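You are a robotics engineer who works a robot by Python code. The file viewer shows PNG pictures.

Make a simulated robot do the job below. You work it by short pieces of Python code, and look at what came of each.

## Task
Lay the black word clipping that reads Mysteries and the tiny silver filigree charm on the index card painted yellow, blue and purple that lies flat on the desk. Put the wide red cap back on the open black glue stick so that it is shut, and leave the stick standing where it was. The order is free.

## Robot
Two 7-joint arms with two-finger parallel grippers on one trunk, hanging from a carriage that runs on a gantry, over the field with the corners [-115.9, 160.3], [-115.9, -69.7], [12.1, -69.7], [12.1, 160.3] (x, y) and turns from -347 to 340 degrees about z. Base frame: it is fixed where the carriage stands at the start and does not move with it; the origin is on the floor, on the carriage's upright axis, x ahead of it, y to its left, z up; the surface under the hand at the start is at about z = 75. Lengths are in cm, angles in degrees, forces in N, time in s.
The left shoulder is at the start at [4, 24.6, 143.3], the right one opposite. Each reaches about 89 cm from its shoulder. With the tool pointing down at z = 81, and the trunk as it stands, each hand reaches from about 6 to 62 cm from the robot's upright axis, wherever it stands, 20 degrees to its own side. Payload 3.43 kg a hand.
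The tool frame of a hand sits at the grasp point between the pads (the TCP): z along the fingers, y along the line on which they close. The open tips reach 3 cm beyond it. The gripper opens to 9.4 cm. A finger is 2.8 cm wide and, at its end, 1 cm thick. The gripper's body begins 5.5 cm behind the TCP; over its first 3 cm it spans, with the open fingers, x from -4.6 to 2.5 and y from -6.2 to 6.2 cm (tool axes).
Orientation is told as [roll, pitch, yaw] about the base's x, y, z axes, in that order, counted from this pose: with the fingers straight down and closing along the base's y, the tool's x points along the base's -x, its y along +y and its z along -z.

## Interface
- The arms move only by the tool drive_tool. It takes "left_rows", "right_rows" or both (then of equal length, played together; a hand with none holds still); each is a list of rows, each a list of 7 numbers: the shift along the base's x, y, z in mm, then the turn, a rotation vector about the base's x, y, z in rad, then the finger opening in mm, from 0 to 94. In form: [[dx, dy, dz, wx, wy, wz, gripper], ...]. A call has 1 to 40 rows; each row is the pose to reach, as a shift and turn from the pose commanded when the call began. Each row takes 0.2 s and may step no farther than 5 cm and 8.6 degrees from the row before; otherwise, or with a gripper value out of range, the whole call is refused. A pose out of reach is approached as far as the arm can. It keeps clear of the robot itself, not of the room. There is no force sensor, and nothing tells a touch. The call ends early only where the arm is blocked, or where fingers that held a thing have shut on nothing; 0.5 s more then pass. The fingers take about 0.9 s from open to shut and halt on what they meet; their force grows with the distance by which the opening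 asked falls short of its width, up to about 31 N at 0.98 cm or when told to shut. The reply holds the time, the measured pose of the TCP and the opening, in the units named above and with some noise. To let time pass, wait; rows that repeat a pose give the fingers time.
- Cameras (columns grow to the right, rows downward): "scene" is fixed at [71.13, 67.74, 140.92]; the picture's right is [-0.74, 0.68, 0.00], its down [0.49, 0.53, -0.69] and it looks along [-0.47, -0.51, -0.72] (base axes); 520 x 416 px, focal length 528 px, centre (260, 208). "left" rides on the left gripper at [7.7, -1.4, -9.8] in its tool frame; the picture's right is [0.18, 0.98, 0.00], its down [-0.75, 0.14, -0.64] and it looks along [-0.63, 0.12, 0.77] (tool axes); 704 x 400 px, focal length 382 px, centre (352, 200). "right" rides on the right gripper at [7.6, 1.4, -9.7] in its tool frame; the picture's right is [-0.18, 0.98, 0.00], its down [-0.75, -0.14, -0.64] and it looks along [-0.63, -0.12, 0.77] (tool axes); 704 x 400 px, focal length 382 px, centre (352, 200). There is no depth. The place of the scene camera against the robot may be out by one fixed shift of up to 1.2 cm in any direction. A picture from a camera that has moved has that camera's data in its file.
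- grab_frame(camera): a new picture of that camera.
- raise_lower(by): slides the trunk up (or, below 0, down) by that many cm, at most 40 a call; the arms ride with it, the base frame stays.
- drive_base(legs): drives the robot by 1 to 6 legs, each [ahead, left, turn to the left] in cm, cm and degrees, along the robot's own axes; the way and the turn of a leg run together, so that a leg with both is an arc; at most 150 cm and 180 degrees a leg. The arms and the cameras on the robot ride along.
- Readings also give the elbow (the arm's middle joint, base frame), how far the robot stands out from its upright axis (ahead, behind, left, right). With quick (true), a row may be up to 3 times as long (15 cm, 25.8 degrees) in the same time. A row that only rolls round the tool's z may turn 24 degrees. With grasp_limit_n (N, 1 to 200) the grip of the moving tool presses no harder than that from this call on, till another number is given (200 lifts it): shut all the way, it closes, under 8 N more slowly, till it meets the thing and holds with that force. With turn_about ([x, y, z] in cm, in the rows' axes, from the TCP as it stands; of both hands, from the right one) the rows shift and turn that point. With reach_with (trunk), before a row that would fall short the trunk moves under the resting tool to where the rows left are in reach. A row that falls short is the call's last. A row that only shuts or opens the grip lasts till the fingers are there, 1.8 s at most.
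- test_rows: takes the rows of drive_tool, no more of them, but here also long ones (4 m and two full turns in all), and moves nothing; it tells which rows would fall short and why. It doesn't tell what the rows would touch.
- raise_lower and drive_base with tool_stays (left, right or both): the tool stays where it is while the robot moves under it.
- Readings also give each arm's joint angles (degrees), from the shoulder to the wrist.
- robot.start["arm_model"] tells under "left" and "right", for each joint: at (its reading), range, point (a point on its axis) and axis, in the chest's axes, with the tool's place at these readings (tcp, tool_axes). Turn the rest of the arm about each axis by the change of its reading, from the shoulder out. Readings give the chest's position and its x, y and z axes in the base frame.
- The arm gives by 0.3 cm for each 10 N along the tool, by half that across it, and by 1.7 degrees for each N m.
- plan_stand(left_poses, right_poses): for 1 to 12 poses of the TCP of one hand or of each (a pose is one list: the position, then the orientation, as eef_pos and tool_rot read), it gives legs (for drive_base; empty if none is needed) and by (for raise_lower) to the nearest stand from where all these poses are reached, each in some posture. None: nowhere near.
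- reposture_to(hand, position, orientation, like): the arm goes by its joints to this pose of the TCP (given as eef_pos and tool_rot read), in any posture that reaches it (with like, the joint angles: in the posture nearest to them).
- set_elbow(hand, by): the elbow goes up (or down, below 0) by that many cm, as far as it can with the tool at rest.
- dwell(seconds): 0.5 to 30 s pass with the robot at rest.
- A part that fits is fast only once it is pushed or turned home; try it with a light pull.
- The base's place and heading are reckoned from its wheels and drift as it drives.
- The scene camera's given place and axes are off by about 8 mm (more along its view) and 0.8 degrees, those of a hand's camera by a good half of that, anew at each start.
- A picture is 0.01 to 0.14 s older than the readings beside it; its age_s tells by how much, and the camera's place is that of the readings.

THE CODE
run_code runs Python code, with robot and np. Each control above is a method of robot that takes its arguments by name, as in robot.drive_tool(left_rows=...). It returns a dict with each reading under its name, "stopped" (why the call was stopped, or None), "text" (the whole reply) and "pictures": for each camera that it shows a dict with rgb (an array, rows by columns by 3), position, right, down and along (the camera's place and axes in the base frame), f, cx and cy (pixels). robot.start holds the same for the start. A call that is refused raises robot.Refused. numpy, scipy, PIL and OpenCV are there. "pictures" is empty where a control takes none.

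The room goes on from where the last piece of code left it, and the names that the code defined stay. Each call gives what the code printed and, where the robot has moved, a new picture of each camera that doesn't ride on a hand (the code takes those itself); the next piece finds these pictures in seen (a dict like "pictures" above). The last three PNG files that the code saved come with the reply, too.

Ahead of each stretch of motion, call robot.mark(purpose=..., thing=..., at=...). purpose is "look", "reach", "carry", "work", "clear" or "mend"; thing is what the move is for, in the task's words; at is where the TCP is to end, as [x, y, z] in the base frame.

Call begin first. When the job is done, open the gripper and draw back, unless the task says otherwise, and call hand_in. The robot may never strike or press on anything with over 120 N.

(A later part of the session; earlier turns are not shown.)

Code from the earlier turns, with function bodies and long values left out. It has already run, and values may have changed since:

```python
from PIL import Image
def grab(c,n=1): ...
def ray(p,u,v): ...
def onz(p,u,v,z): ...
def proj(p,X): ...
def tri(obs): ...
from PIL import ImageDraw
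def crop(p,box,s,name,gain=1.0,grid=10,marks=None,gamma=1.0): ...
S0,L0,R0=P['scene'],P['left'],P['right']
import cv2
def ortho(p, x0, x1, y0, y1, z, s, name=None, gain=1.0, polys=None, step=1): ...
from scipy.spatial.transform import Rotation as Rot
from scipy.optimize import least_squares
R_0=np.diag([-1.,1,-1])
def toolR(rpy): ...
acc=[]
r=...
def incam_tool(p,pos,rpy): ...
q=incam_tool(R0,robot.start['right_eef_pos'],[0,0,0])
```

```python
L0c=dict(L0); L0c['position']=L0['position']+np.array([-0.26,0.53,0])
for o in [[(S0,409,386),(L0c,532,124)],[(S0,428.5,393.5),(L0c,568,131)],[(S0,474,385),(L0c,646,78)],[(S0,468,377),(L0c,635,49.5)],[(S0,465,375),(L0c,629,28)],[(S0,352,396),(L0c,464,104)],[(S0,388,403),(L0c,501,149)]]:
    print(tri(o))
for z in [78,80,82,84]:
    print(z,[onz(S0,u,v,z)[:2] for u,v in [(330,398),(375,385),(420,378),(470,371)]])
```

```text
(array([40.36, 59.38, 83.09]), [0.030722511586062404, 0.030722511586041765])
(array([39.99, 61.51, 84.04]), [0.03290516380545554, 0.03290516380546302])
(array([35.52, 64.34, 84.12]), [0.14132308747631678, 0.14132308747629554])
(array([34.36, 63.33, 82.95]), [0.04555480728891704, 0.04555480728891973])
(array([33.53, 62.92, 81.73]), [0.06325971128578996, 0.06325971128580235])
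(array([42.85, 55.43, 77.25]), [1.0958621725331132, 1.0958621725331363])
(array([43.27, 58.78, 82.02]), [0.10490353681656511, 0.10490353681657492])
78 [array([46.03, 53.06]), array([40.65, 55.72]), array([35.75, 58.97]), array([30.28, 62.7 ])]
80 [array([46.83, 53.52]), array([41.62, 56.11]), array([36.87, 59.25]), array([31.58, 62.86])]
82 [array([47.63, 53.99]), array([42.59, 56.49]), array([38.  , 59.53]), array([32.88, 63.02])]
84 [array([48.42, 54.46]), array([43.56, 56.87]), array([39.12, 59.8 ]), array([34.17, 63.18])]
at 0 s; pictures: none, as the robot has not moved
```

```python
from scipy.interpolate import PchipInterpolator
from scipy.spatial.transform import Slerp
cmd={'left':[np.array([37.6,45.2,97.62]),R_0.copy(),94.],'right':[np.array([38.43,7.7,104.25]),R_0.copy(),94.]}
def rpy_of(R): return Rot.from_matrix(R@R_0.T).as_euler('xyz',degrees=True)
def path(hand,wps,vmax=3.5,wmax=7.0):
    P_=[cmd[hand]]+[[np.array(w[0],float),w[1],float(w[2])] for w in wps]
    seg=[max(np.linalg.norm(b[0]-a[0])/vmax,np.degrees(Rot.from_matrix(b[1]@a[1].T).magnitude())/wmax,1e-3) for a,b in zip(P_[:-1],P_[1:])]
    t=np.r_[0,np.cumsum(seg)];T=t[-1];t=t/T
    pp=PchipInterpolator(t,np.array([p[0] for p in P_])); sl=Slerp(t,Rot.from_matrix([p[1] for p in P_]))
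    return (lambda s:(pp(s),sl(min(max(s,0),1)).as_matrix(),float(np.interp(s,t,[p[2] for p in P_])))),T
def ease(n):
    k=min(3,n/2); tt=(np.arange(n)+0.5); v=np.minimum(1,np.minimum(tt,n-tt)/k); return np.cumsum(v)/v.sum()
def mkrows(plan,n=None,vmax=3.5,wmax=7.0):
    F={h:path(h,w,vmax,wmax) for h,w in plan.items()}
    if n is None:
        T=max(f[1] for f in F.values()); n=int(np.ceil(T+min(3,max(T,1))))
    while True:
        out={};ok=True
        for h,(f,_) in F.items():
            rows=[];pp,pR=cmd[h][0],cmd[h][1]
            for s in ease(n):
                p,R,g=f(s)
                if np.linalg.norm(p-pp)>4.9 or np.degrees(Rot.from_matrix(R@pR.T).magnitude())>8.4: ok=False
                pp,pR=p,R
                rows.append([float(x) for x in [*((p-cmd[h][0])*10),*Rot.from_matrix(R@cmd[h][1].T).as_rotvec(),min(94,max(0,g))]])
            out[h+'_rows']=rows
        if ok: return out
        n+=1
last=None
def show(r):
    print('t',r.get('clock'),'stopped:',r['stopped'])
    for h in ['left','right']:
        print(' ',h,r[h+'_eef_pos'],r[h+'_tool_rot'],'gap',r[h+'_finger_gap'],'| cmd',cmd[h][0],rpy_of(cmd[h][1]),'| q',r[h+'_joint angles'])
    print('  chest',r['chest position'])
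def move(n=None,vmax=3.5,wmax=7.0,kw={},**plan):
    global last
    rows=mkrows(plan,n,vmax,wmax)
    r=robot.drive_tool(**rows,**kw); last=r
    for h,w in plan.items(): cmd[h]=[np.array(w[-1][0],float),w[-1][1],float(w[-1][2])]
    show(r)
    if r['stopped']: print(r['text'])
    return r
Rc=toolR([0,10,-4])
corner=np.array([-1.4,0,3.0])
tgt=np.array([41.7,52.0,75.5+5.5])-Rc@corner
print(tgt)
print(robot.test_rows(**mkrows({'left':[(tgt-[0,0,5.5],Rc,20)]}))['text'])
robot.mark(purpose='reach',thing='tiny silver filigree charm',at=[float(x) for x in tgt-[0,0,5.5]])
r=move(left=[(tgt,Rc,20)])
print(r['text'],r['pictures'].keys())
L1=grab('left',6); print({k:v for k,v in L1.items() if k!='rgb'})
crop(L1,(0,0,704,400),2,'a.png',grid=50)
crop(L1,(260,60,440,260),5,'b.png',gain=1.4)
```

```text
[40.84 52.06 84.2 ]
every row is in reach
t 2.1 stopped: None
  left [40.85, 52.17, 84.08] [0.0, 10.0, -4.1] gap 1.98 | cmd [40.84 52.06 84.2 ] [-0. 10. -4.] | q [13.2, 13.3, 27.0, 62.1, 1.1, -88.2, -35.0]
  right [38.47, 7.65, 104.27] [0.0, 0.0, 0.0] gap 9.4 | cmd [ 38.43   7.7  104.25] [0. 0. 0.] | q [14.4, -9.6, -45.7, 96.4, 9.5, -113.5, 37.6]
  chest [0.05, -0.06, 143.25]
clock: 2.1
left_eef_pos: [40.85, 52.17, 84.08]
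left_tool_rot: [0.0, 10.0, -4.1]
left_finger_gap: 1.98
left_joint angles: [13.2, 13.3, 27.0, 62.1, 1.1, -88.2, -35.0]
left_elbow: [14.3, 33.62, 112.18]
right_eef_pos: [38.47, 7.65, 104.27]
right_tool_rot: [0.0, 0.0, 0.0]
right_finger_gap: 9.4
right_joint angles: [14.4, -9.6, -45.7, 96.4, 9.5, -113.5, 37.6]
right_elbow: [14.59, -16.65, 111.72]
left joints allow a turn about the tool's z of: [230.0, -350.0]
trunk travel left (down, up): [-66.6, 11.5]
robot x, y, heading: [-0.25, 0.31, 0.0]
stands out: [50.0, 9.4, 57.3, 31.2]
chest position: [0.05, -0.06, 143.25]
chest axes: [[1.0, 0.0, -0.0001], [0.0, 1.0, 0.0], [0.0001, 0.0, 1.0]] dict_keys([])
{'position': array([34.76, 51.14, 95.11]), 'right': array([-0.11,  0.99,  0.03]), 'down': array([0.86, 0.08, 0.5 ]), 'along': array([ 0.49,  0.08, -0.87]), 'f': 381.5, 'cx': 352.0, 'cy': 200.0, 'age_s': 0.033}
at 2 s; pictures: scene, a.png, b.png
```

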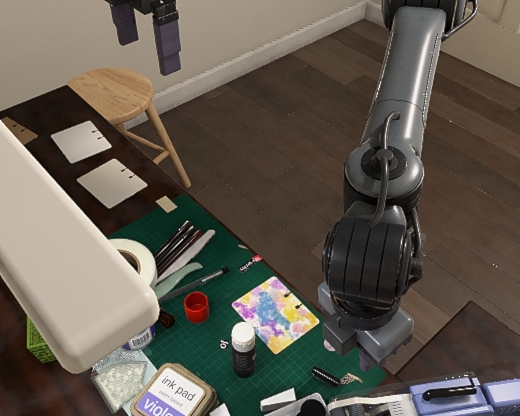

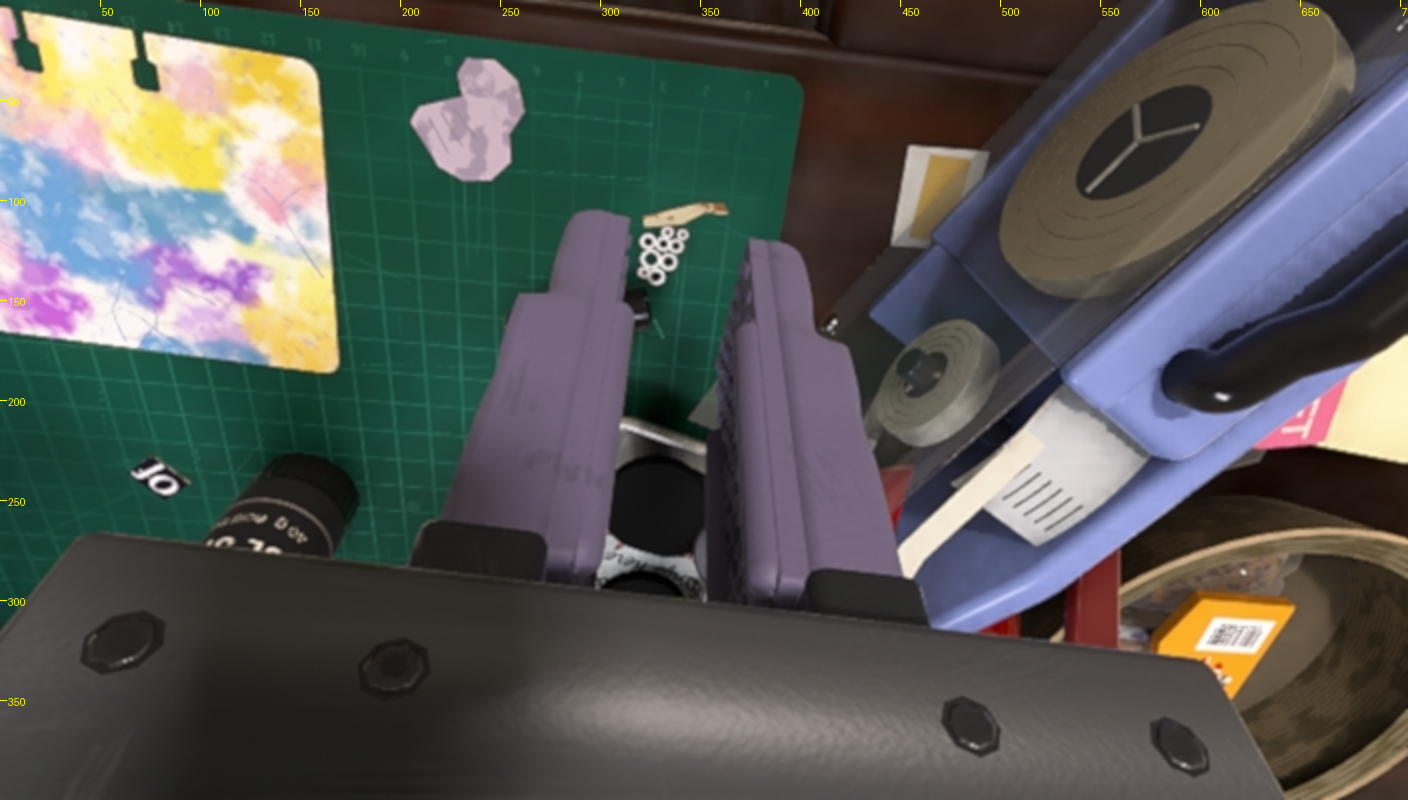

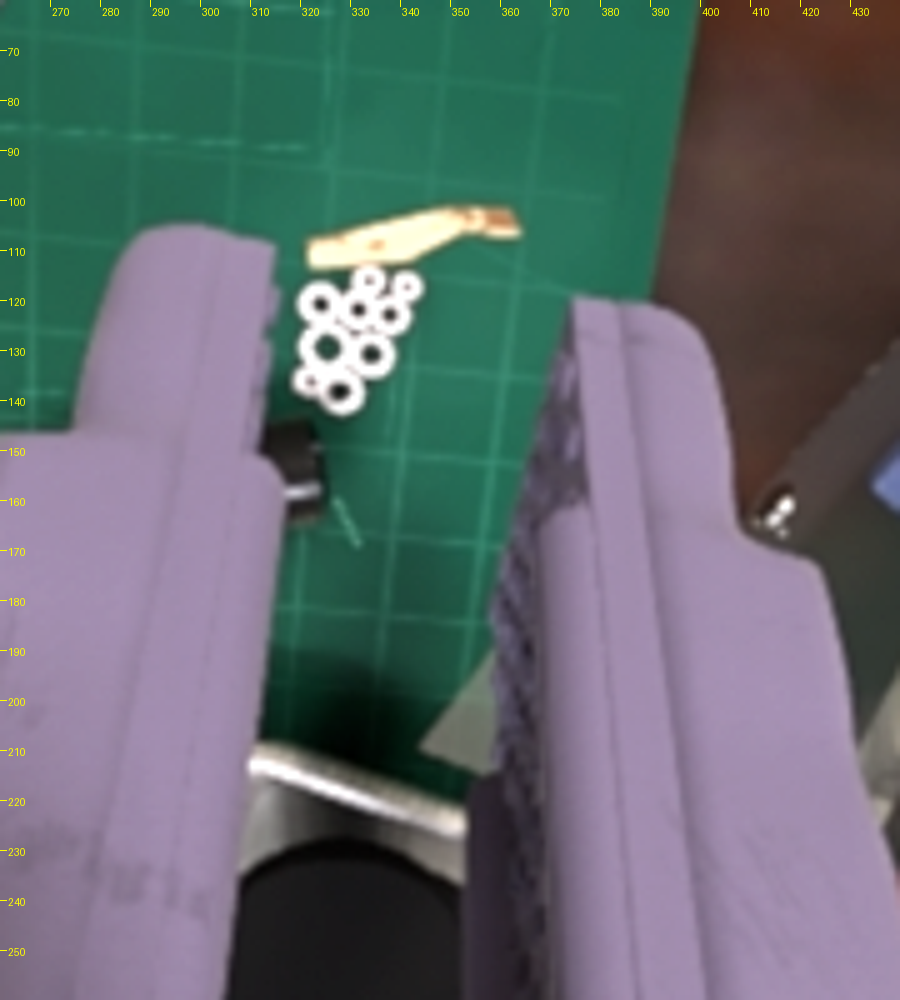

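```python
# nominal camera in tool
def camR(p): 
    M=np.stack([p['right'],p['down'],p['along']],1); U,_,Vt=np.linalg.svd(M); return U@Vt
NOM={'left':[R_0.T@(L0['position']-np.array([37.63,45.2,97.6])),R_0.T@camR(L0)],
     'right':[R_0.T@(R0['position']-np.array([38.45,7.68,104.25])),R_0.T@camR(R0)]}
def toolpose(p,h):
    R=camR(p)@NOM[h][1].T; return p['position']-R@NOM[h][0],R
print(NOM['left'][0],toolpose(L1,'left')[0],rpy_of(toolpose(L1,'left')[1]))
def fix(p,h,c):
    t,R=toolpose(p,h); q=dict(p)
    q['position']=t+R@(NOM[h][0]+c[:3]); M=R@Rot.from_rotvec(np.radians(c[3:6])).as_matrix()@NOM[h][1]
    q['right'],q['down'],q['along']=M.T; return q
def toolcam(h,c):
    M=Rot.from_rotvec(np.radians(c[3:6])).as_matrix()@NOM[h][1]
    return dict(position=NOM[h][0]+c[:3],right=M[:,0],down=M[:,1],along=M[:,2],f=381.5,cx=352.,cy=200.)
def match(pa,pb,XY,z=75.5,w=0.9,srch=0.9,s=40):
    out=[]
    for x,y in XY:
        A=cv2.cvtColor(ortho(pa,x-w,x+w+1e-6,y-w,y+w+1e-6,z,s),cv2.COLOR_RGB2GRAY)
        B=cv2.cvtColor(ortho(pb,x-w-srch,x+w+srch+1e-6,y-w-srch,y+w+srch+1e-6,z,s),cv2.COLOR_RGB2GRAY)
        m=cv2.matchTemplate(cv2.GaussianBlur(B,(0,0),1.5),cv2.GaussianBlur(A,(0,0),1.5),cv2.TM_CCOEFF_NORMED)
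        _,v,_,l=cv2.minMaxLoc(m)
        dx,dy=l[1]/s-srch,l[0]/s-srch
        out.append((proj(pa,[x,y,z]),proj(pb,[x+dx,y+dy,z]),v,dx,dy))
    return out
XY=[(38.7,39.2),(38.7,36.8),(38,43),(46.2,42.5),(44,39.5),(41,38.5),(41.5,41.5),(45.5,37.5),(50.6,36.9),(39,45.4),(37.9,47),(40.1,46.6),(40.6,52.6),(37.3,54.2),(43,37),(41.8,51.5)]
M01=match(L0,L1,XY)
for xy,m in zip(XY,M01): print(xy,np.round(m[2:],2),tri([(L0,*m[0]),(L1,*m[1])]))
ortho(L0,36,52,35,56,75.5,50,'a.png',gain=1.8)
ortho(L1,36,52,35,56,75.5,50,'b.png',gain=1.8)
```

```text
[ 7.71 -1.46 -9.84] [40.71 52.17 84.07] [-0.01 10.1  -4.13]
(38.7, 39.2) [ 0.77 -0.2  -0.12] (array([38.52, 39.27, 75.86]), [0.08561576799290138, 0.08561576799290176])
(38.7, 36.8) [ 0.78 -0.9   0.9 ] (array([38.48, 36.72, 74.41]), [0.5234487907342451, 0.5234487907342545])
(38, 43) [ 0.99 -0.2  -0.12] (array([37.81, 43.03, 75.92]), [0.08133074839275294, 0.08133074839275926])
(46.2, 42.5) [ 1.   -0.18 -0.12] (array([45.96, 42.5 , 75.78]), [0.08677509960096288, 0.08677509960095661])
(44, 39.5) [ 1.   -0.18 -0.12] (array([43.78, 39.54, 75.8 ]), [0.0838783846736118, 0.0838783846736042])
(41, 38.5) [ 1.   -0.2  -0.12] (array([40.79, 38.57, 75.83]), [0.09062875359105546, 0.09062875359105609])
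(41.5, 41.5) [ 1.   -0.18 -0.1 ] (array([41.31, 41.53, 75.78]), [0.08025609111285081, 0.08025609111286135])
(45.5, 37.5) [ 1.   -0.18 -0.12] (array([45.27, 37.55, 75.77]), [0.08554916918803543, 0.08554916918804911])
(50.6, 36.9) [ 0.96 -0.15 -0.12] (array([50.36, 36.94, 75.73]), [0.07840552285327512, 0.07840552285327317])
(39, 45.4) [ 1.   -0.18 -0.05] (array([38.85, 45.4 , 75.74]), [0.0787852400348955, 0.07878524003490318])
(37.9, 47) [ 1.   -0.18 -0.08] (array([37.74, 46.98, 75.86]), [0.07238910054974847, 0.0723891005497557])
(40.1, 46.6) [ 1.   -0.2  -0.08] (array([39.91, 46.58, 75.82]), [0.08954386316791374, 0.08954386316790724])
(40.6, 52.6) [ 0.94 -0.18 -0.05] (array([40.4 , 52.51, 75.85]), [0.07840909937608073, 0.07840909937606913])
(37.3, 54.2) [ 0.98 -0.12 -0.03] (array([37.16, 54.09, 75.92]), [0.047664054561721916, 0.04766405456172369])
(43, 37) [ 0.99 -0.2  -0.15] (array([42.76, 37.08, 75.85]), [0.0939195843283954, 0.09391958432841153])
(41.8, 51.5) [ 0.88 -0.18 -0.08] (array([41.59, 51.42, 75.85]), [0.07984334508983865, 0.07984334508983042])
at 2 s; pictures: a.png, b.png
```

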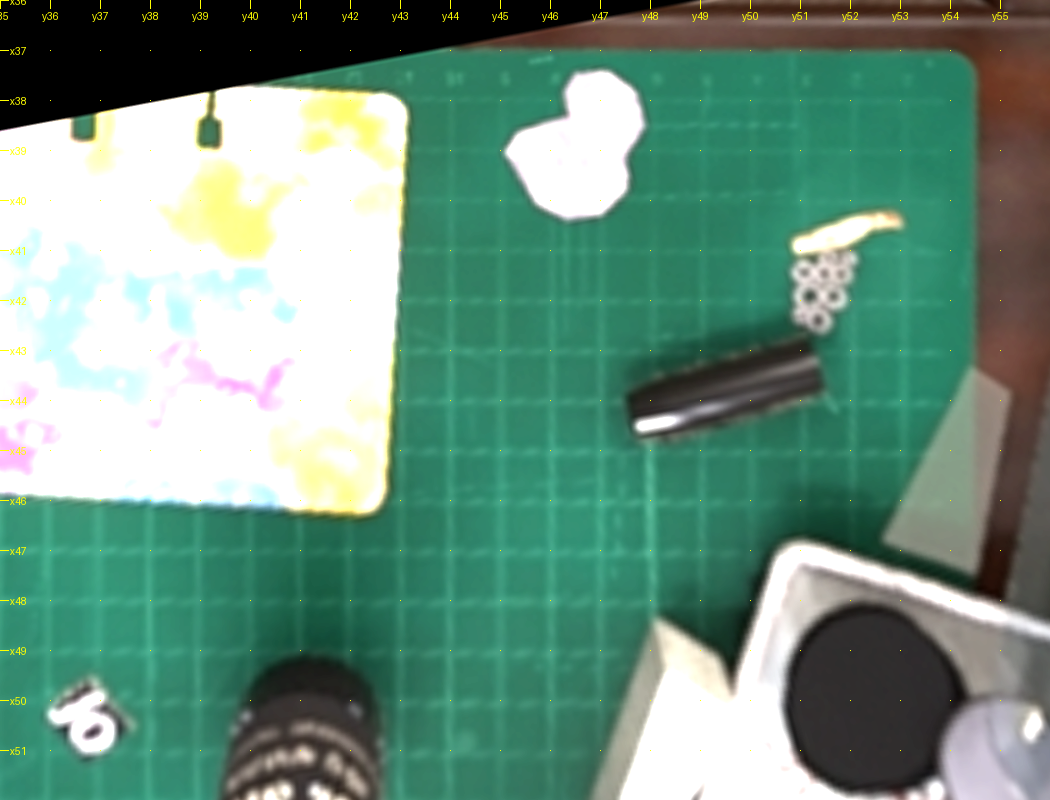

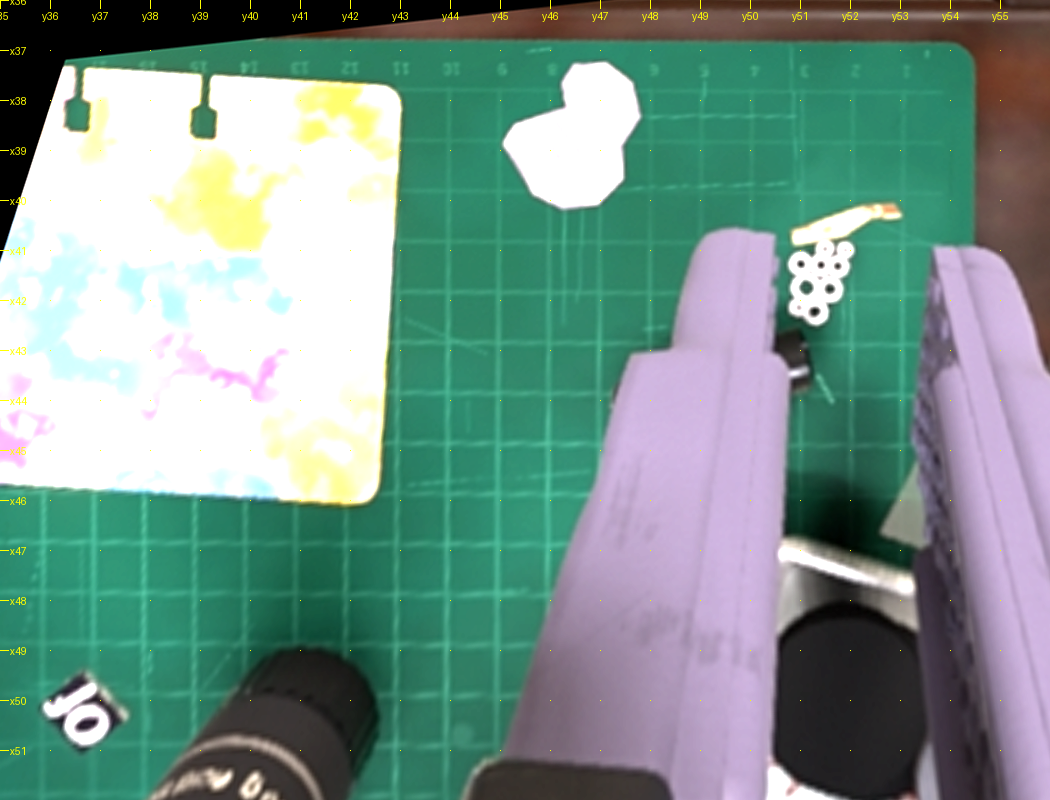

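```python
from scipy.optimize import minimize
ZM=75.2
def adj(p,x):
    q=dict(p); M=Rot.from_rotvec(np.radians(x[3:6])).as_matrix()@camR(p); q['right'],q['down'],q['along']=M.T
    q['position']=p['position']+x[:3]; return q
def gridfit(p,g0,z=ZM,verbose=True,sigs=(0.16,0.1,0.06)):
    a=p['rgb'].astype(np.float32)
    m=(a[...,1]>1.6*a[...,0])&(a[...,1]>a[...,2])&(a[...,1]>25)
    m=cv2.erode(m.astype(np.uint8),np.ones((7,7)))>0
    g=a.sum(2); hp=g-cv2.GaussianBlur(g*m,(0,0),3)/(cv2.GaussianBlur(m.astype(np.float32),(0,0),3)+1e-6)
    v,u=np.nonzero(m); h=np.clip(hp[m],-15,25)
    D=np.stack([(u+.5-p['cx'])/p['f'],(v+.5-p['cy'])/p['f'],np.ones(len(u))],1)
    def XY_(q):
        d=D@camR(q).T; return q['position'][:2]+d[:,:2]*((z-q['position'][2])/d[:,2])[:,None]
    c=np.r_[XY_(p).mean(0),z]
    def mk(x):
        Rr=Rot.from_rotvec(np.radians(x[3:6])).as_matrix(); pos=c+Rr@(p['position']-c)
        pos=c+(pos-c)*(1+x[2]/(pos[2]-z))+[x[0],x[1],0]
        return adj(p,np.r_[pos-p['position'],x[3:6]])
    def cost(x,s):
        f=(XY_(mk(x))-g0+.5)%1-.5
        return -np.mean(h*np.exp(-f**2/2/s/s).sum(1))
    x=np.zeros(6)
    for s in sigs: res=minimize(cost,x,args=(s,),method='BFGS'); x=res.x
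    q=mk(x)
    if verbose: print('grid',np.round(x,3),'dpos',q['position']-p['position'],round(res.fun,2))
    return q
c0=np.array([-0.15,0.45,0.55,0,0,0])
G0=np.array([0.85,0.5])
G={}
for n,p in [('L0',L0),('L1',L1)]:
    G[n]=gridfit(fix(p,'left',c0),G0)
    t,R=toolpose(p,'left'); print(n,R.T@(G[n]['position']-t)-NOM['left'][0],np.degrees(Rot.from_matrix(R.T@camR(G[n])@NOM['left'][1].T).as_rotvec()))
def multi(items,name,s=14,gain=1.5,hw=14):
    ims=[]
    for p,u,v in items:
        crop(p,(int(u)-hw,int(v)-hw,int(u)+hw,int(v)+hw),s,'/tmp/t.bmp',gain=gain,grid=5,marks=[(u,v)]); ims.append(np.array(Image.open('/tmp/t.bmp')))
    while len(ims)%3: ims.append(ims[0]*0)
    Image.fromarray(np.vstack([np.hstack(ims[i:i+3]) for i in range(0,len(ims),3)])).save(name)
multi([(L0,206,89.5),(L0,210,157),(L0,473.3,136.6),(L0,447,192),(L1,315,108.8),(L1,374.2,119),(L1,358.5,179)],'a.png')
```

```text
grid [-0.2   0.02  0.07 -0.05  0.06  0.21] dpos [-0.21  0.01  0.08] -2.31
L0 [0.06 0.46 0.47] [ 0.05  0.06 -0.21]
grid [ 0.03 -0.    0.08 -0.   -0.13  0.29] dpos [-0.08 -0.02  0.06] -2.24
L1 [-0.06  0.43  0.51] [ 0.05 -0.13 -0.29]
at 2 s; pictures: a.png
```

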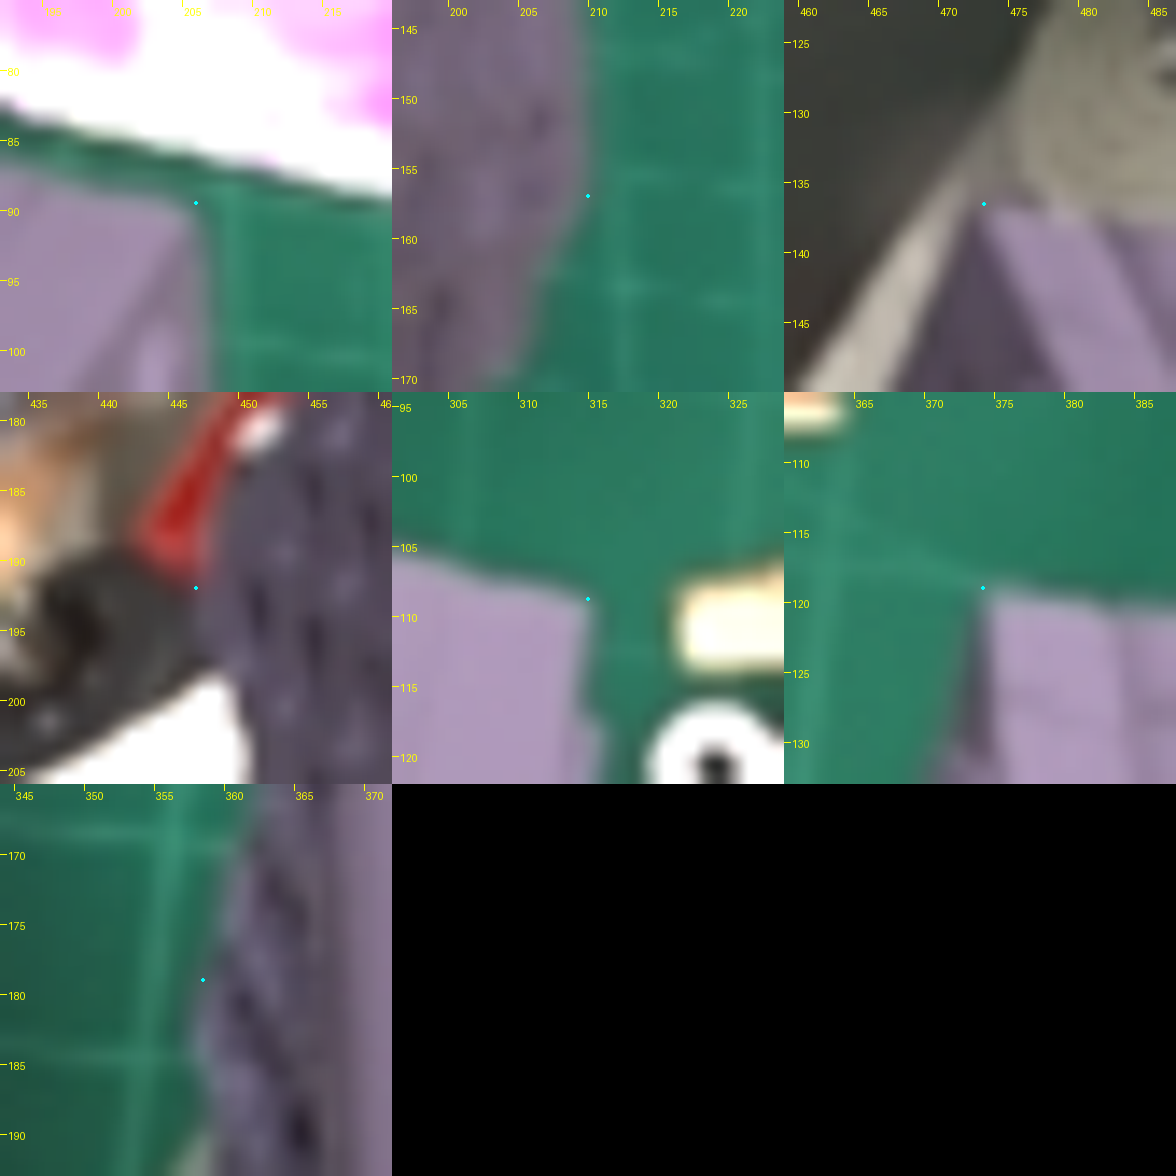

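```python
cL=np.array([0,0.45,0.49,0.05,-0.03,-0.25])
obs=[(1,-1,9.4,206,89.5,1),(-1,-1,9.4,210,157,.5),(1,1,9.4,473.3,136.6,1),(-1,1,9.4,447,193,.3),(1,-1,2.0,315,108.8,1),(1,1,2.0,374.5,119,1),(-1,1,2.0,358.5,179,.3)]
def res(x):
    q=toolcam('left',np.r_[x[:3],cL[3:]]); o=[]
    for sx,sy,g,u,v,w in obs: o+=list(w*(proj(q,[sx*x[3],sy*(g/2+x[4]),3.0])-[u,v]))
    return o
s=least_squares(res,[0,.45,.5,1.4,0.05]); print(np.round(s.x,3).tolist(),s.fun)
q=toolcam('left',cL)
for sx,sy,g,u,v,w in obs:
    print(g,onz(q,u,v,3.0))
crop(L1,(305,90,375,175),13,'a.png',gain=1.0,grid=5)
ortho(G['L1'],38.5,45,48,55,75.3,140,'b.png')
ortho(G['L0'],38.5,45,48,55,75.7,140,'c.png',gain=1.5)
```

```text
[-0.117, 0.517, 0.627, 1.369, 0.06] [-0.12  0.08 -0.17 -0.15 -0.21 -0.2   0.06  0.14  0.22 -0.06  0.13  0.15
  0.19  0.25]
9.4 [ 1.42 -4.87  3.  ]
9.4 [-1.36 -4.86  3.  ]
9.4 [1.41 4.77 3.  ]
9.4 [-1.33  4.74  3.  ]
2.0 [ 1.41 -1.14  3.  ]
2.0 [1.42 1.01 3.  ]
2.0 [-1.32  0.98  3.  ]
at 2 s; pictures: a.png, b.png, c.png
```

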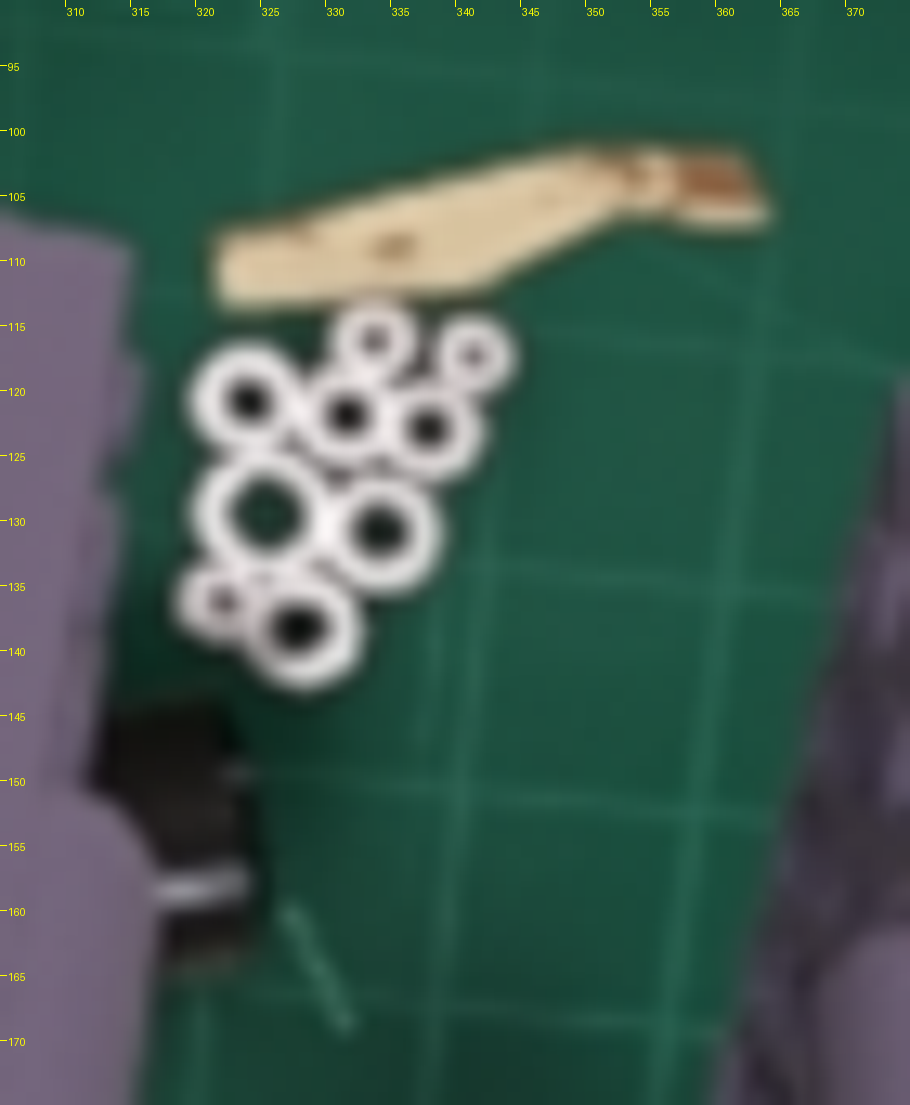

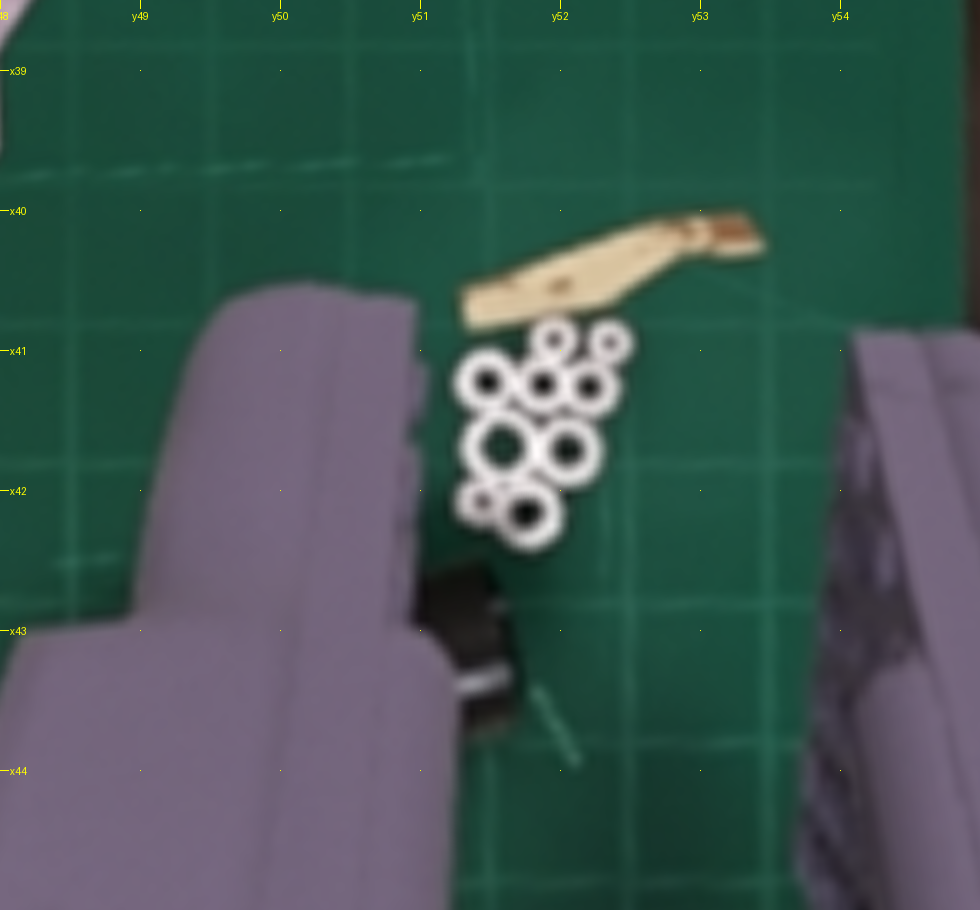

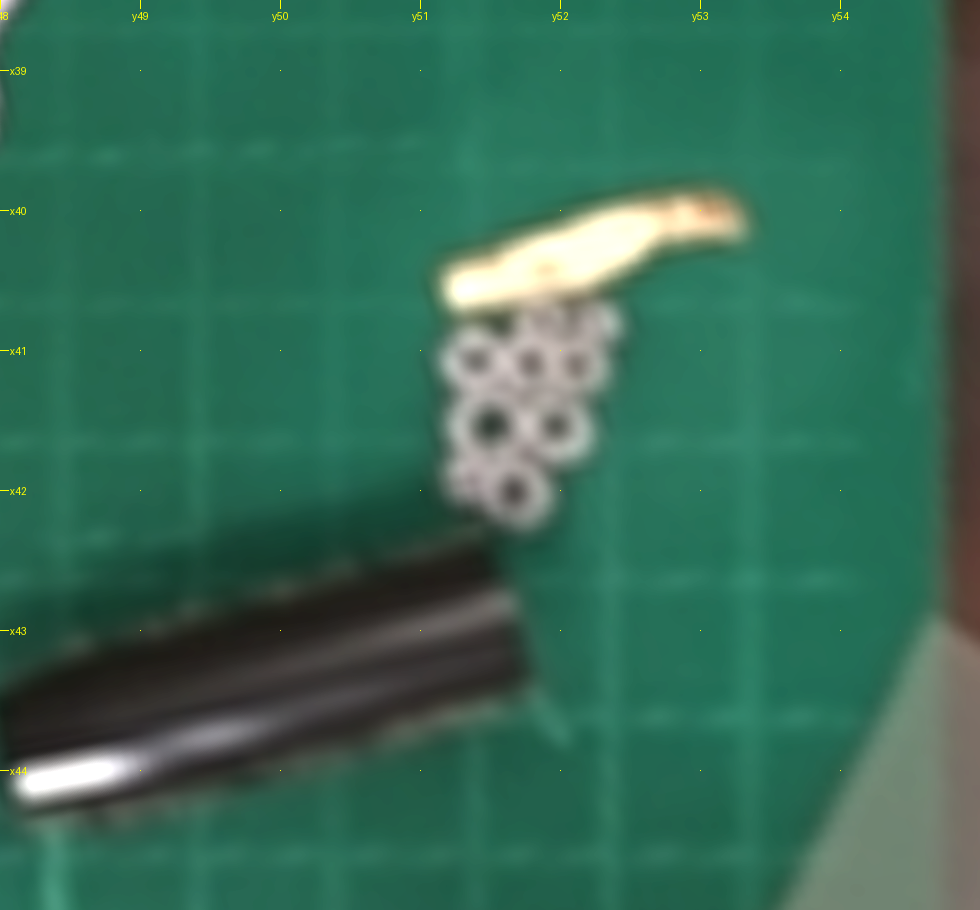

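```python
CAL={'left':np.array([-0.10,0.515,0.60,0.05,-0.03,-0.25])}
def truetool(g,h):
    tc=toolcam(h,CAL[h]); R=camR(g)@camR(tc).T; return g['position']-R@tc['position'],R
t,R=truetool(G['L1'],'left'); print(t,rpy_of(R),t+R@corner)
off=t-cmd['left'][0]; print('off',off)
Rc=toolR([0,7,-6])
corner=np.array([-1.38,0,3.0])
goal=np.array([41.95,51.8,76.2])-Rc@corner-off
r=move(left=[(goal,Rc,20)],n=5)
L2=grab('left',6); G['L2']=gridfit(fix(L2,'left',cL),G0)
t,R=truetool(G['L2'],'left'); print(t,rpy_of(R),'corner',t+R@corner,'off',t-cmd['left'][0])
crop(L2,(0,0,704,400),2,'a.png',grid=50)
crop(L2,(270,90,420,230),7,'b.png',gain=1.3)
```

```text
[40.7  52.09 84.18] [ 0.   10.   -4.09] [41.56 52.03 80.98]
off [-0.14  0.03 -0.02]
t 3.5 stopped: None
  left [41.16, 51.95, 79.49] [0.1, 6.9, -5.8] gap 1.98 | cmd [41.09 51.87 79.36] [ 0.  7. -6.] | q [15.1, 13.4, 27.8, 52.2, -0.4, -77.3, -36.0]
  right [38.48, 7.65, 104.27] [0.0, 0.0, 0.0] gap 9.4 | cmd [ 38.43   7.7  104.25] [0. 0. 0.] | q [14.4, -9.6, -45.7, 96.4, 9.5, -113.5, 37.6]
  chest [0.05, -0.06, 143.25]
grid [-0.14 -0.1  -0.02  0.06 -0.04  0.03] dpos [-0.14 -0.12 -0.02] -1.69
[41.   51.79 79.51] [ 0.19  6.88 -5.86] corner [42.   51.7  76.36] off [-0.09 -0.08  0.14]
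at 3 s; pictures: scene, a.png, b.png
```

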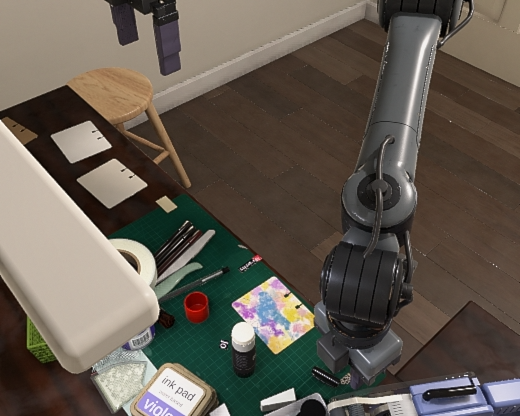

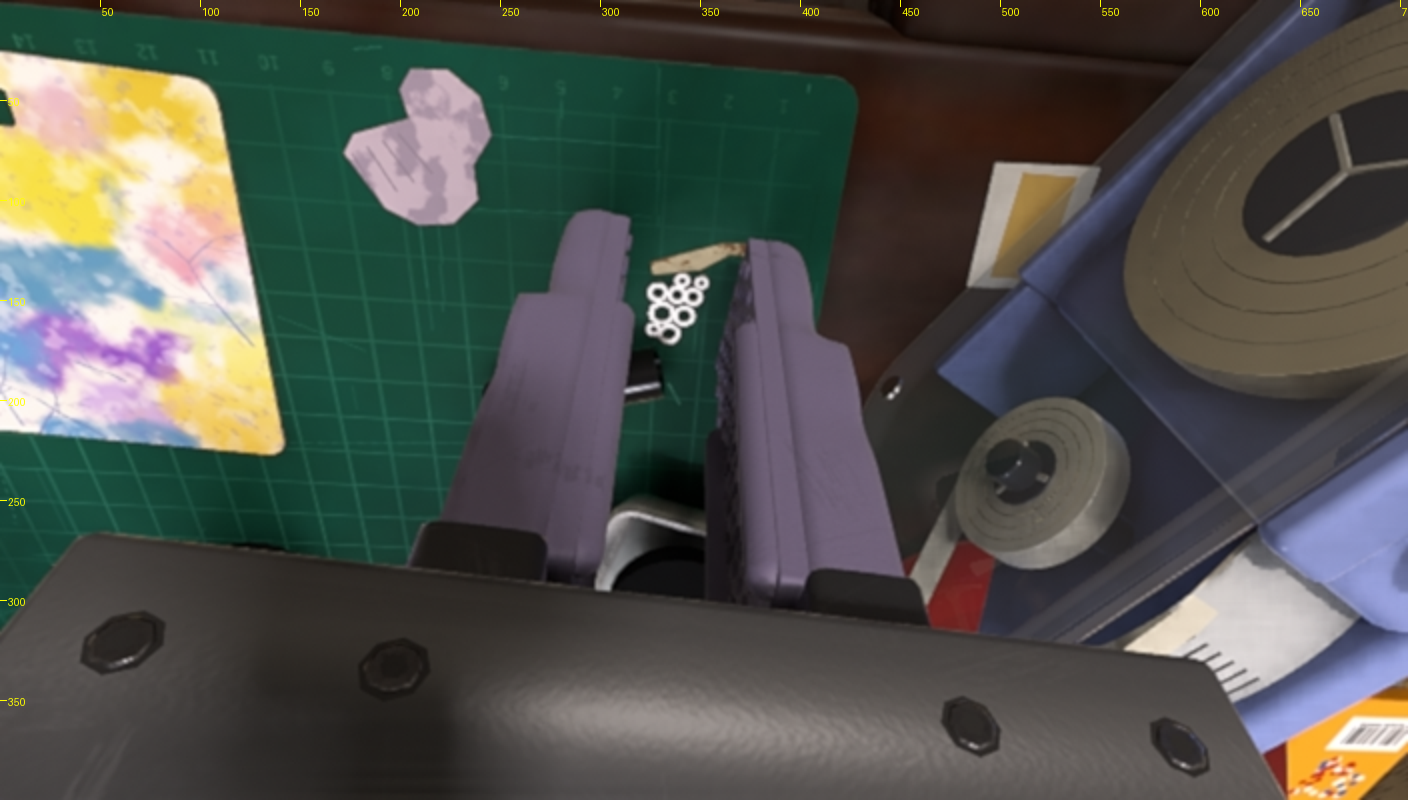

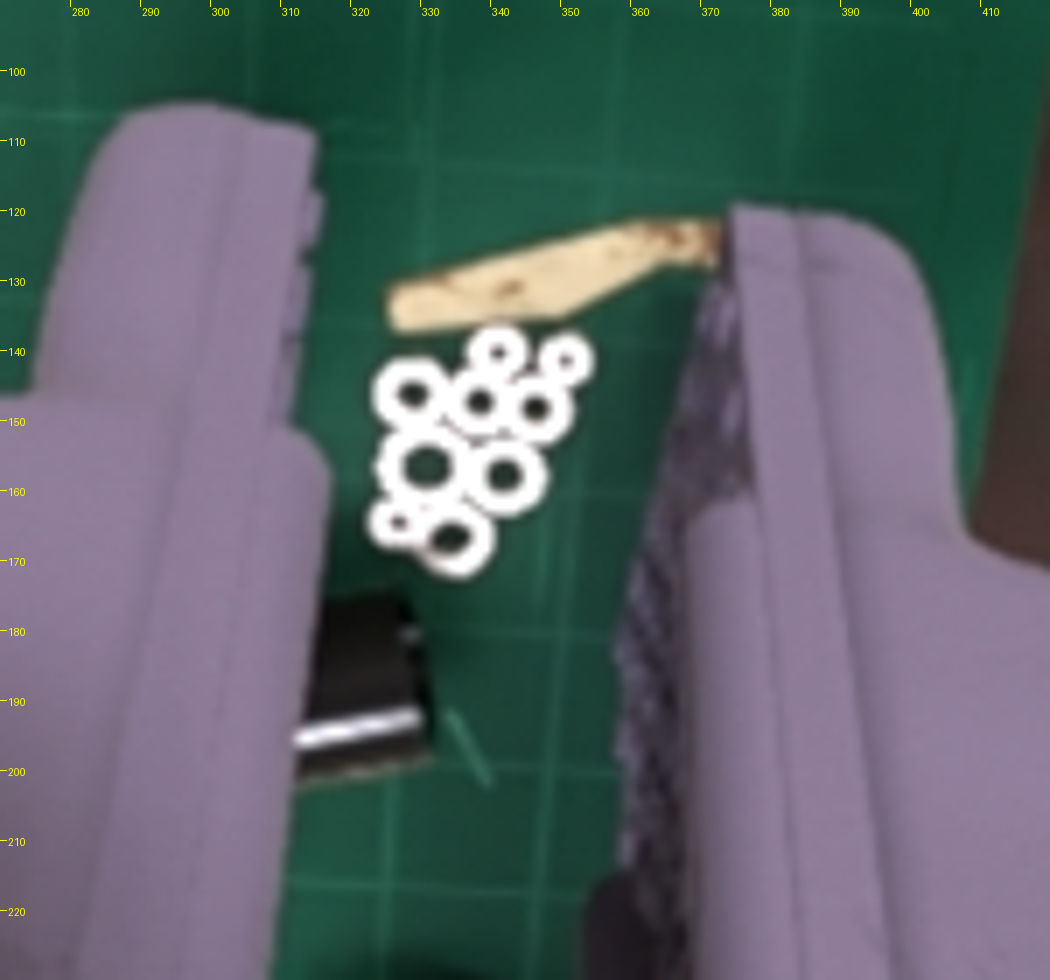

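```python
def rel(h,d,g=None,R=None): return (cmd[h][0]+np.array(d,float),cmd[h][1] if R is None else R,cmd[h][2] if g is None else g)
r=move(left=[rel('left',[-0.02,0.1,-1.28])],n=3)
def look(name,h='left',n=5):
    p=grab(h,n); g=gridfit(fix(p,h,CAL[h]+[0.05,0,-0.1,0,0,0]),G0); G[name]=g; G[name+'raw']=p
    t,R=truetool(g,h); print(name,t,rpy_of(R),'corner',t+R@corner,'tip',t+R@[0,0,3],'off',t-cmd[h][0]); return g
g=look('L3')
crop(g,(270,90,420,230),7,'b.png',gain=1.3)
```

```text
t 4.5 stopped: None
  left [41.1, 52.0, 78.4] [-0.2, 7.0, -5.9] gap 1.93 | cmd [41.07 51.97 78.08] [ 0.  7. -6.] | q [16.3, 14.0, 27.8, 48.3, -0.6, -74.9, -36.1]
  right [38.45, 7.68, 104.25] [0.1, 0.0, 0.0] gap 9.4 | cmd [ 38.43   7.7  104.25] [0. 0. 0.] | q [14.4, -9.6, -45.7, 96.3, 9.5, -113.5, 37.6]
  chest [0.03, -0.05, 143.27]
grid [-0.05 -0.15 -0.06  0.02 -0.11  0.  ] dpos [-0.05 -0.18 -0.07] -1.51
L3 [40.9  51.95 78.44] [-0.03  6.92 -5.92] corner [41.91 51.84 75.29] tip [40.55 51.98 75.46] off [-0.17 -0.02  0.35]
at 4 s; pictures: scene, b.png
```

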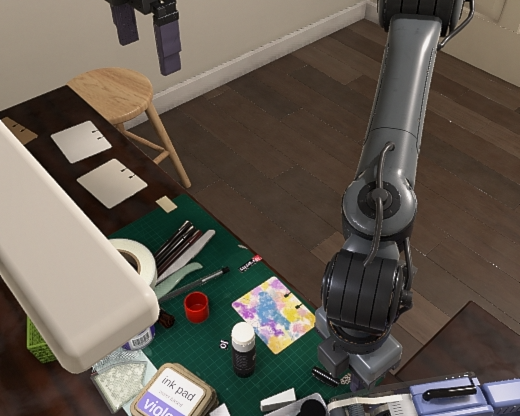

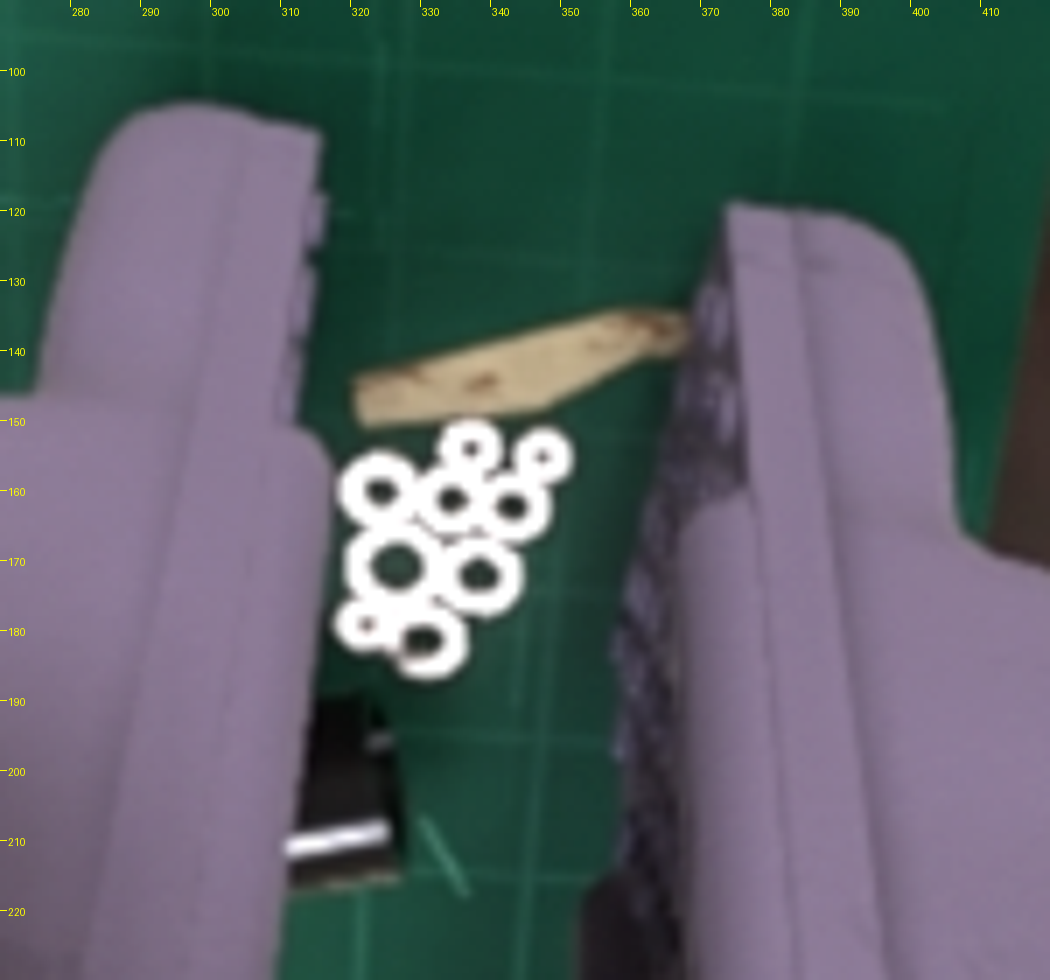

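```python
r=move(left=[rel('left',[0,0,0.08],g=0)],n=1,kw=dict(grasp_limit_n=7))
g=look('L4')
crop(g,(270,90,420,230),7,'b.png',gain=1.3)
```

```text
t 6.2 stopped: None
  left [41.28, 51.89, 78.45] [0.0, 6.6, -6.0] gap 0.02 | cmd [41.07 51.97 78.16] [ 0.  7. -6.] | q [16.2, 13.9, 28.0, 48.8, -0.8, -74.9, -36.1]
  right [38.51, 7.66, 104.28] [0.0, 0.0, 0.0] gap 9.4 | cmd [ 38.43   7.7  104.25] [0. 0. 0.] | q [14.4, -9.6, -45.7, 96.4, 9.5, -113.5, 37.6]
  chest [0.07, -0.06, 143.26]
grid [-0.12 -0.06 -0.02  0.05  0.04 -0.05] dpos [-0.1  -0.07 -0.01] -1.6
L4 [41.14 51.87 78.55] [-0.04  6.54 -6.06] corner [42.16 51.76 75.42] tip [40.8  51.91 75.57] off [ 0.07 -0.1   0.39]
at 6 s; pictures: scene, b.png
```

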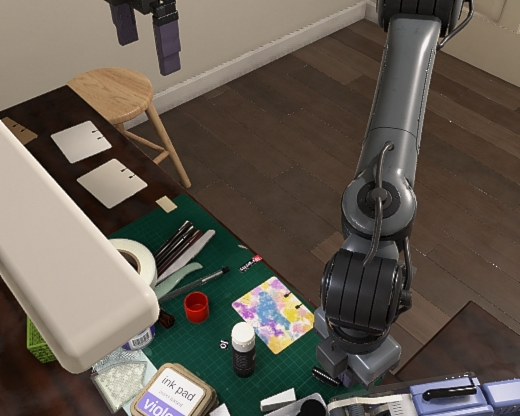

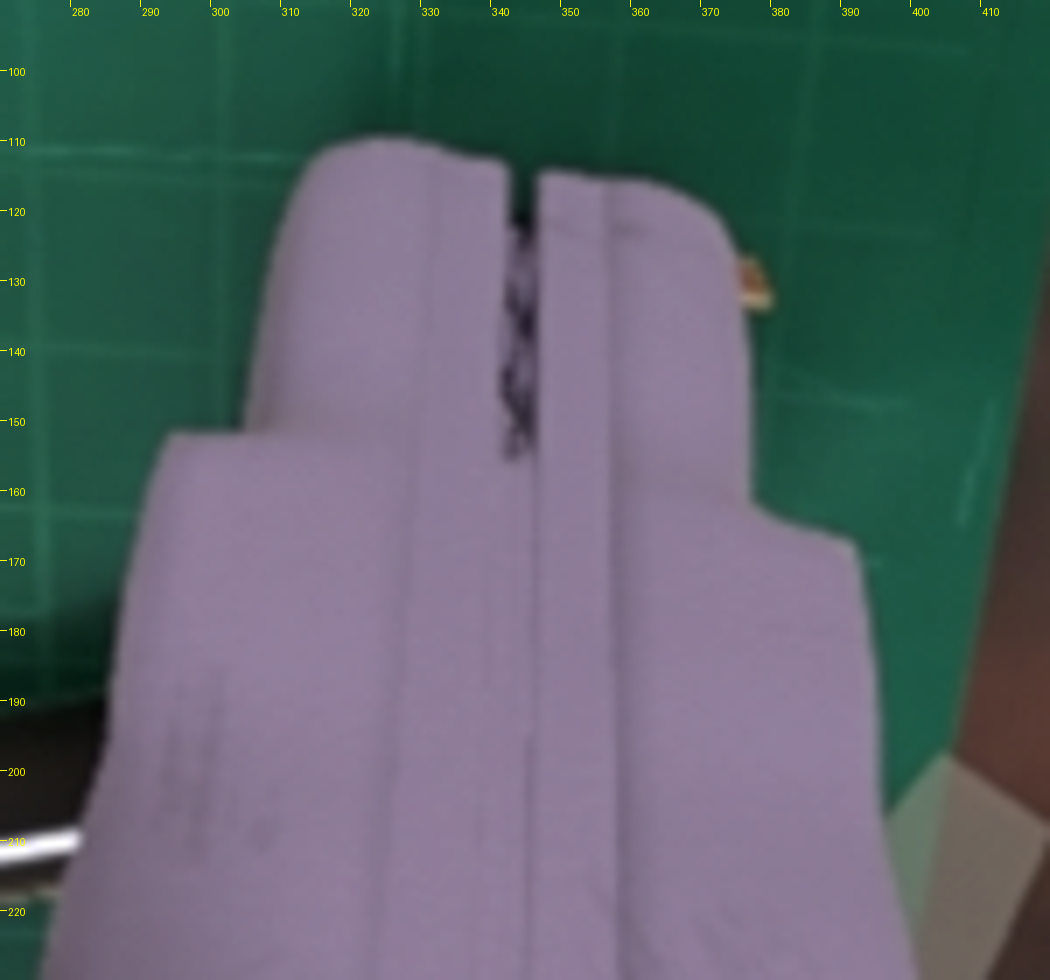

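```python
robot.mark(purpose='mend',thing='tiny silver filigree charm',at=[41.0,51.9,78.3])
Rc=toolR([0,2.5,-8])
goal=np.array([42.05,51.82,76.0])-Rc@corner-np.array([-0.09,-0.05,0.1])
p0,Rr0,_=cmd['left']
def rowto(h,p,R,g): return [float(x) for x in [*((np.array(p)-cmd[h][0])*10),*Rot.from_matrix(R@cmd[h][1].T).as_rotvec(),g]]
def play(kw={},**plan):
    global last
    r=robot.drive_tool(**{h+'_rows':[rowto(h,*w) for w in ws] for h,ws in plan.items()},**kw); last=r
    for h,w in plan.items(): cmd[h]=[np.array(w[-1][0],float),w[-1][1],float(w[-1][2])]
    show(r)
    if r['stopped']: print(r['text'])
    return r
r=play(left=[(p0+[0,0,0.6],Rr0,0),(goal,Rc,0),(goal,Rc,19)],kw=dict(grasp_limit_n=200))
g=look('L5')
crop(g,(270,90,420,230),7,'b.png',gain=1.1)
ortho(g,38.5,45,48,55,75.3,140,'c.png')
```

```text
t 7.3 stopped: None
  left [40.87, 52.05, 79.04] [0.0, 2.3, -7.9] gap 1.86 | cmd [40.9  52.04 78.96] [ 0.   2.5 -8. ] | q [13.1, 11.7, 32.4, 55.2, -4.0, -74.0, -38.3]
  right [38.46, 7.66, 104.29] [0.0, 0.0, 0.0] gap 9.4 | cmd [ 38.43   7.7  104.25] [0. 0. 0.] | q [14.4, -9.6, -45.7, 96.4, 9.5, -113.6, 37.6]
  chest [0.04, -0.06, 143.25]
grid [-0.07 -0.12  0.   -0.02 -0.1   0.03] dpos [-0.1  -0.12 -0.01] -1.57
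L5 [40.72 51.99 79.07] [-0.    2.2  -7.92] corner [41.98 51.81 76.02] tip [40.61 52.   76.07] off [-0.18 -0.06  0.11]
at 7 s; pictures: scene, b.png, c.png
```

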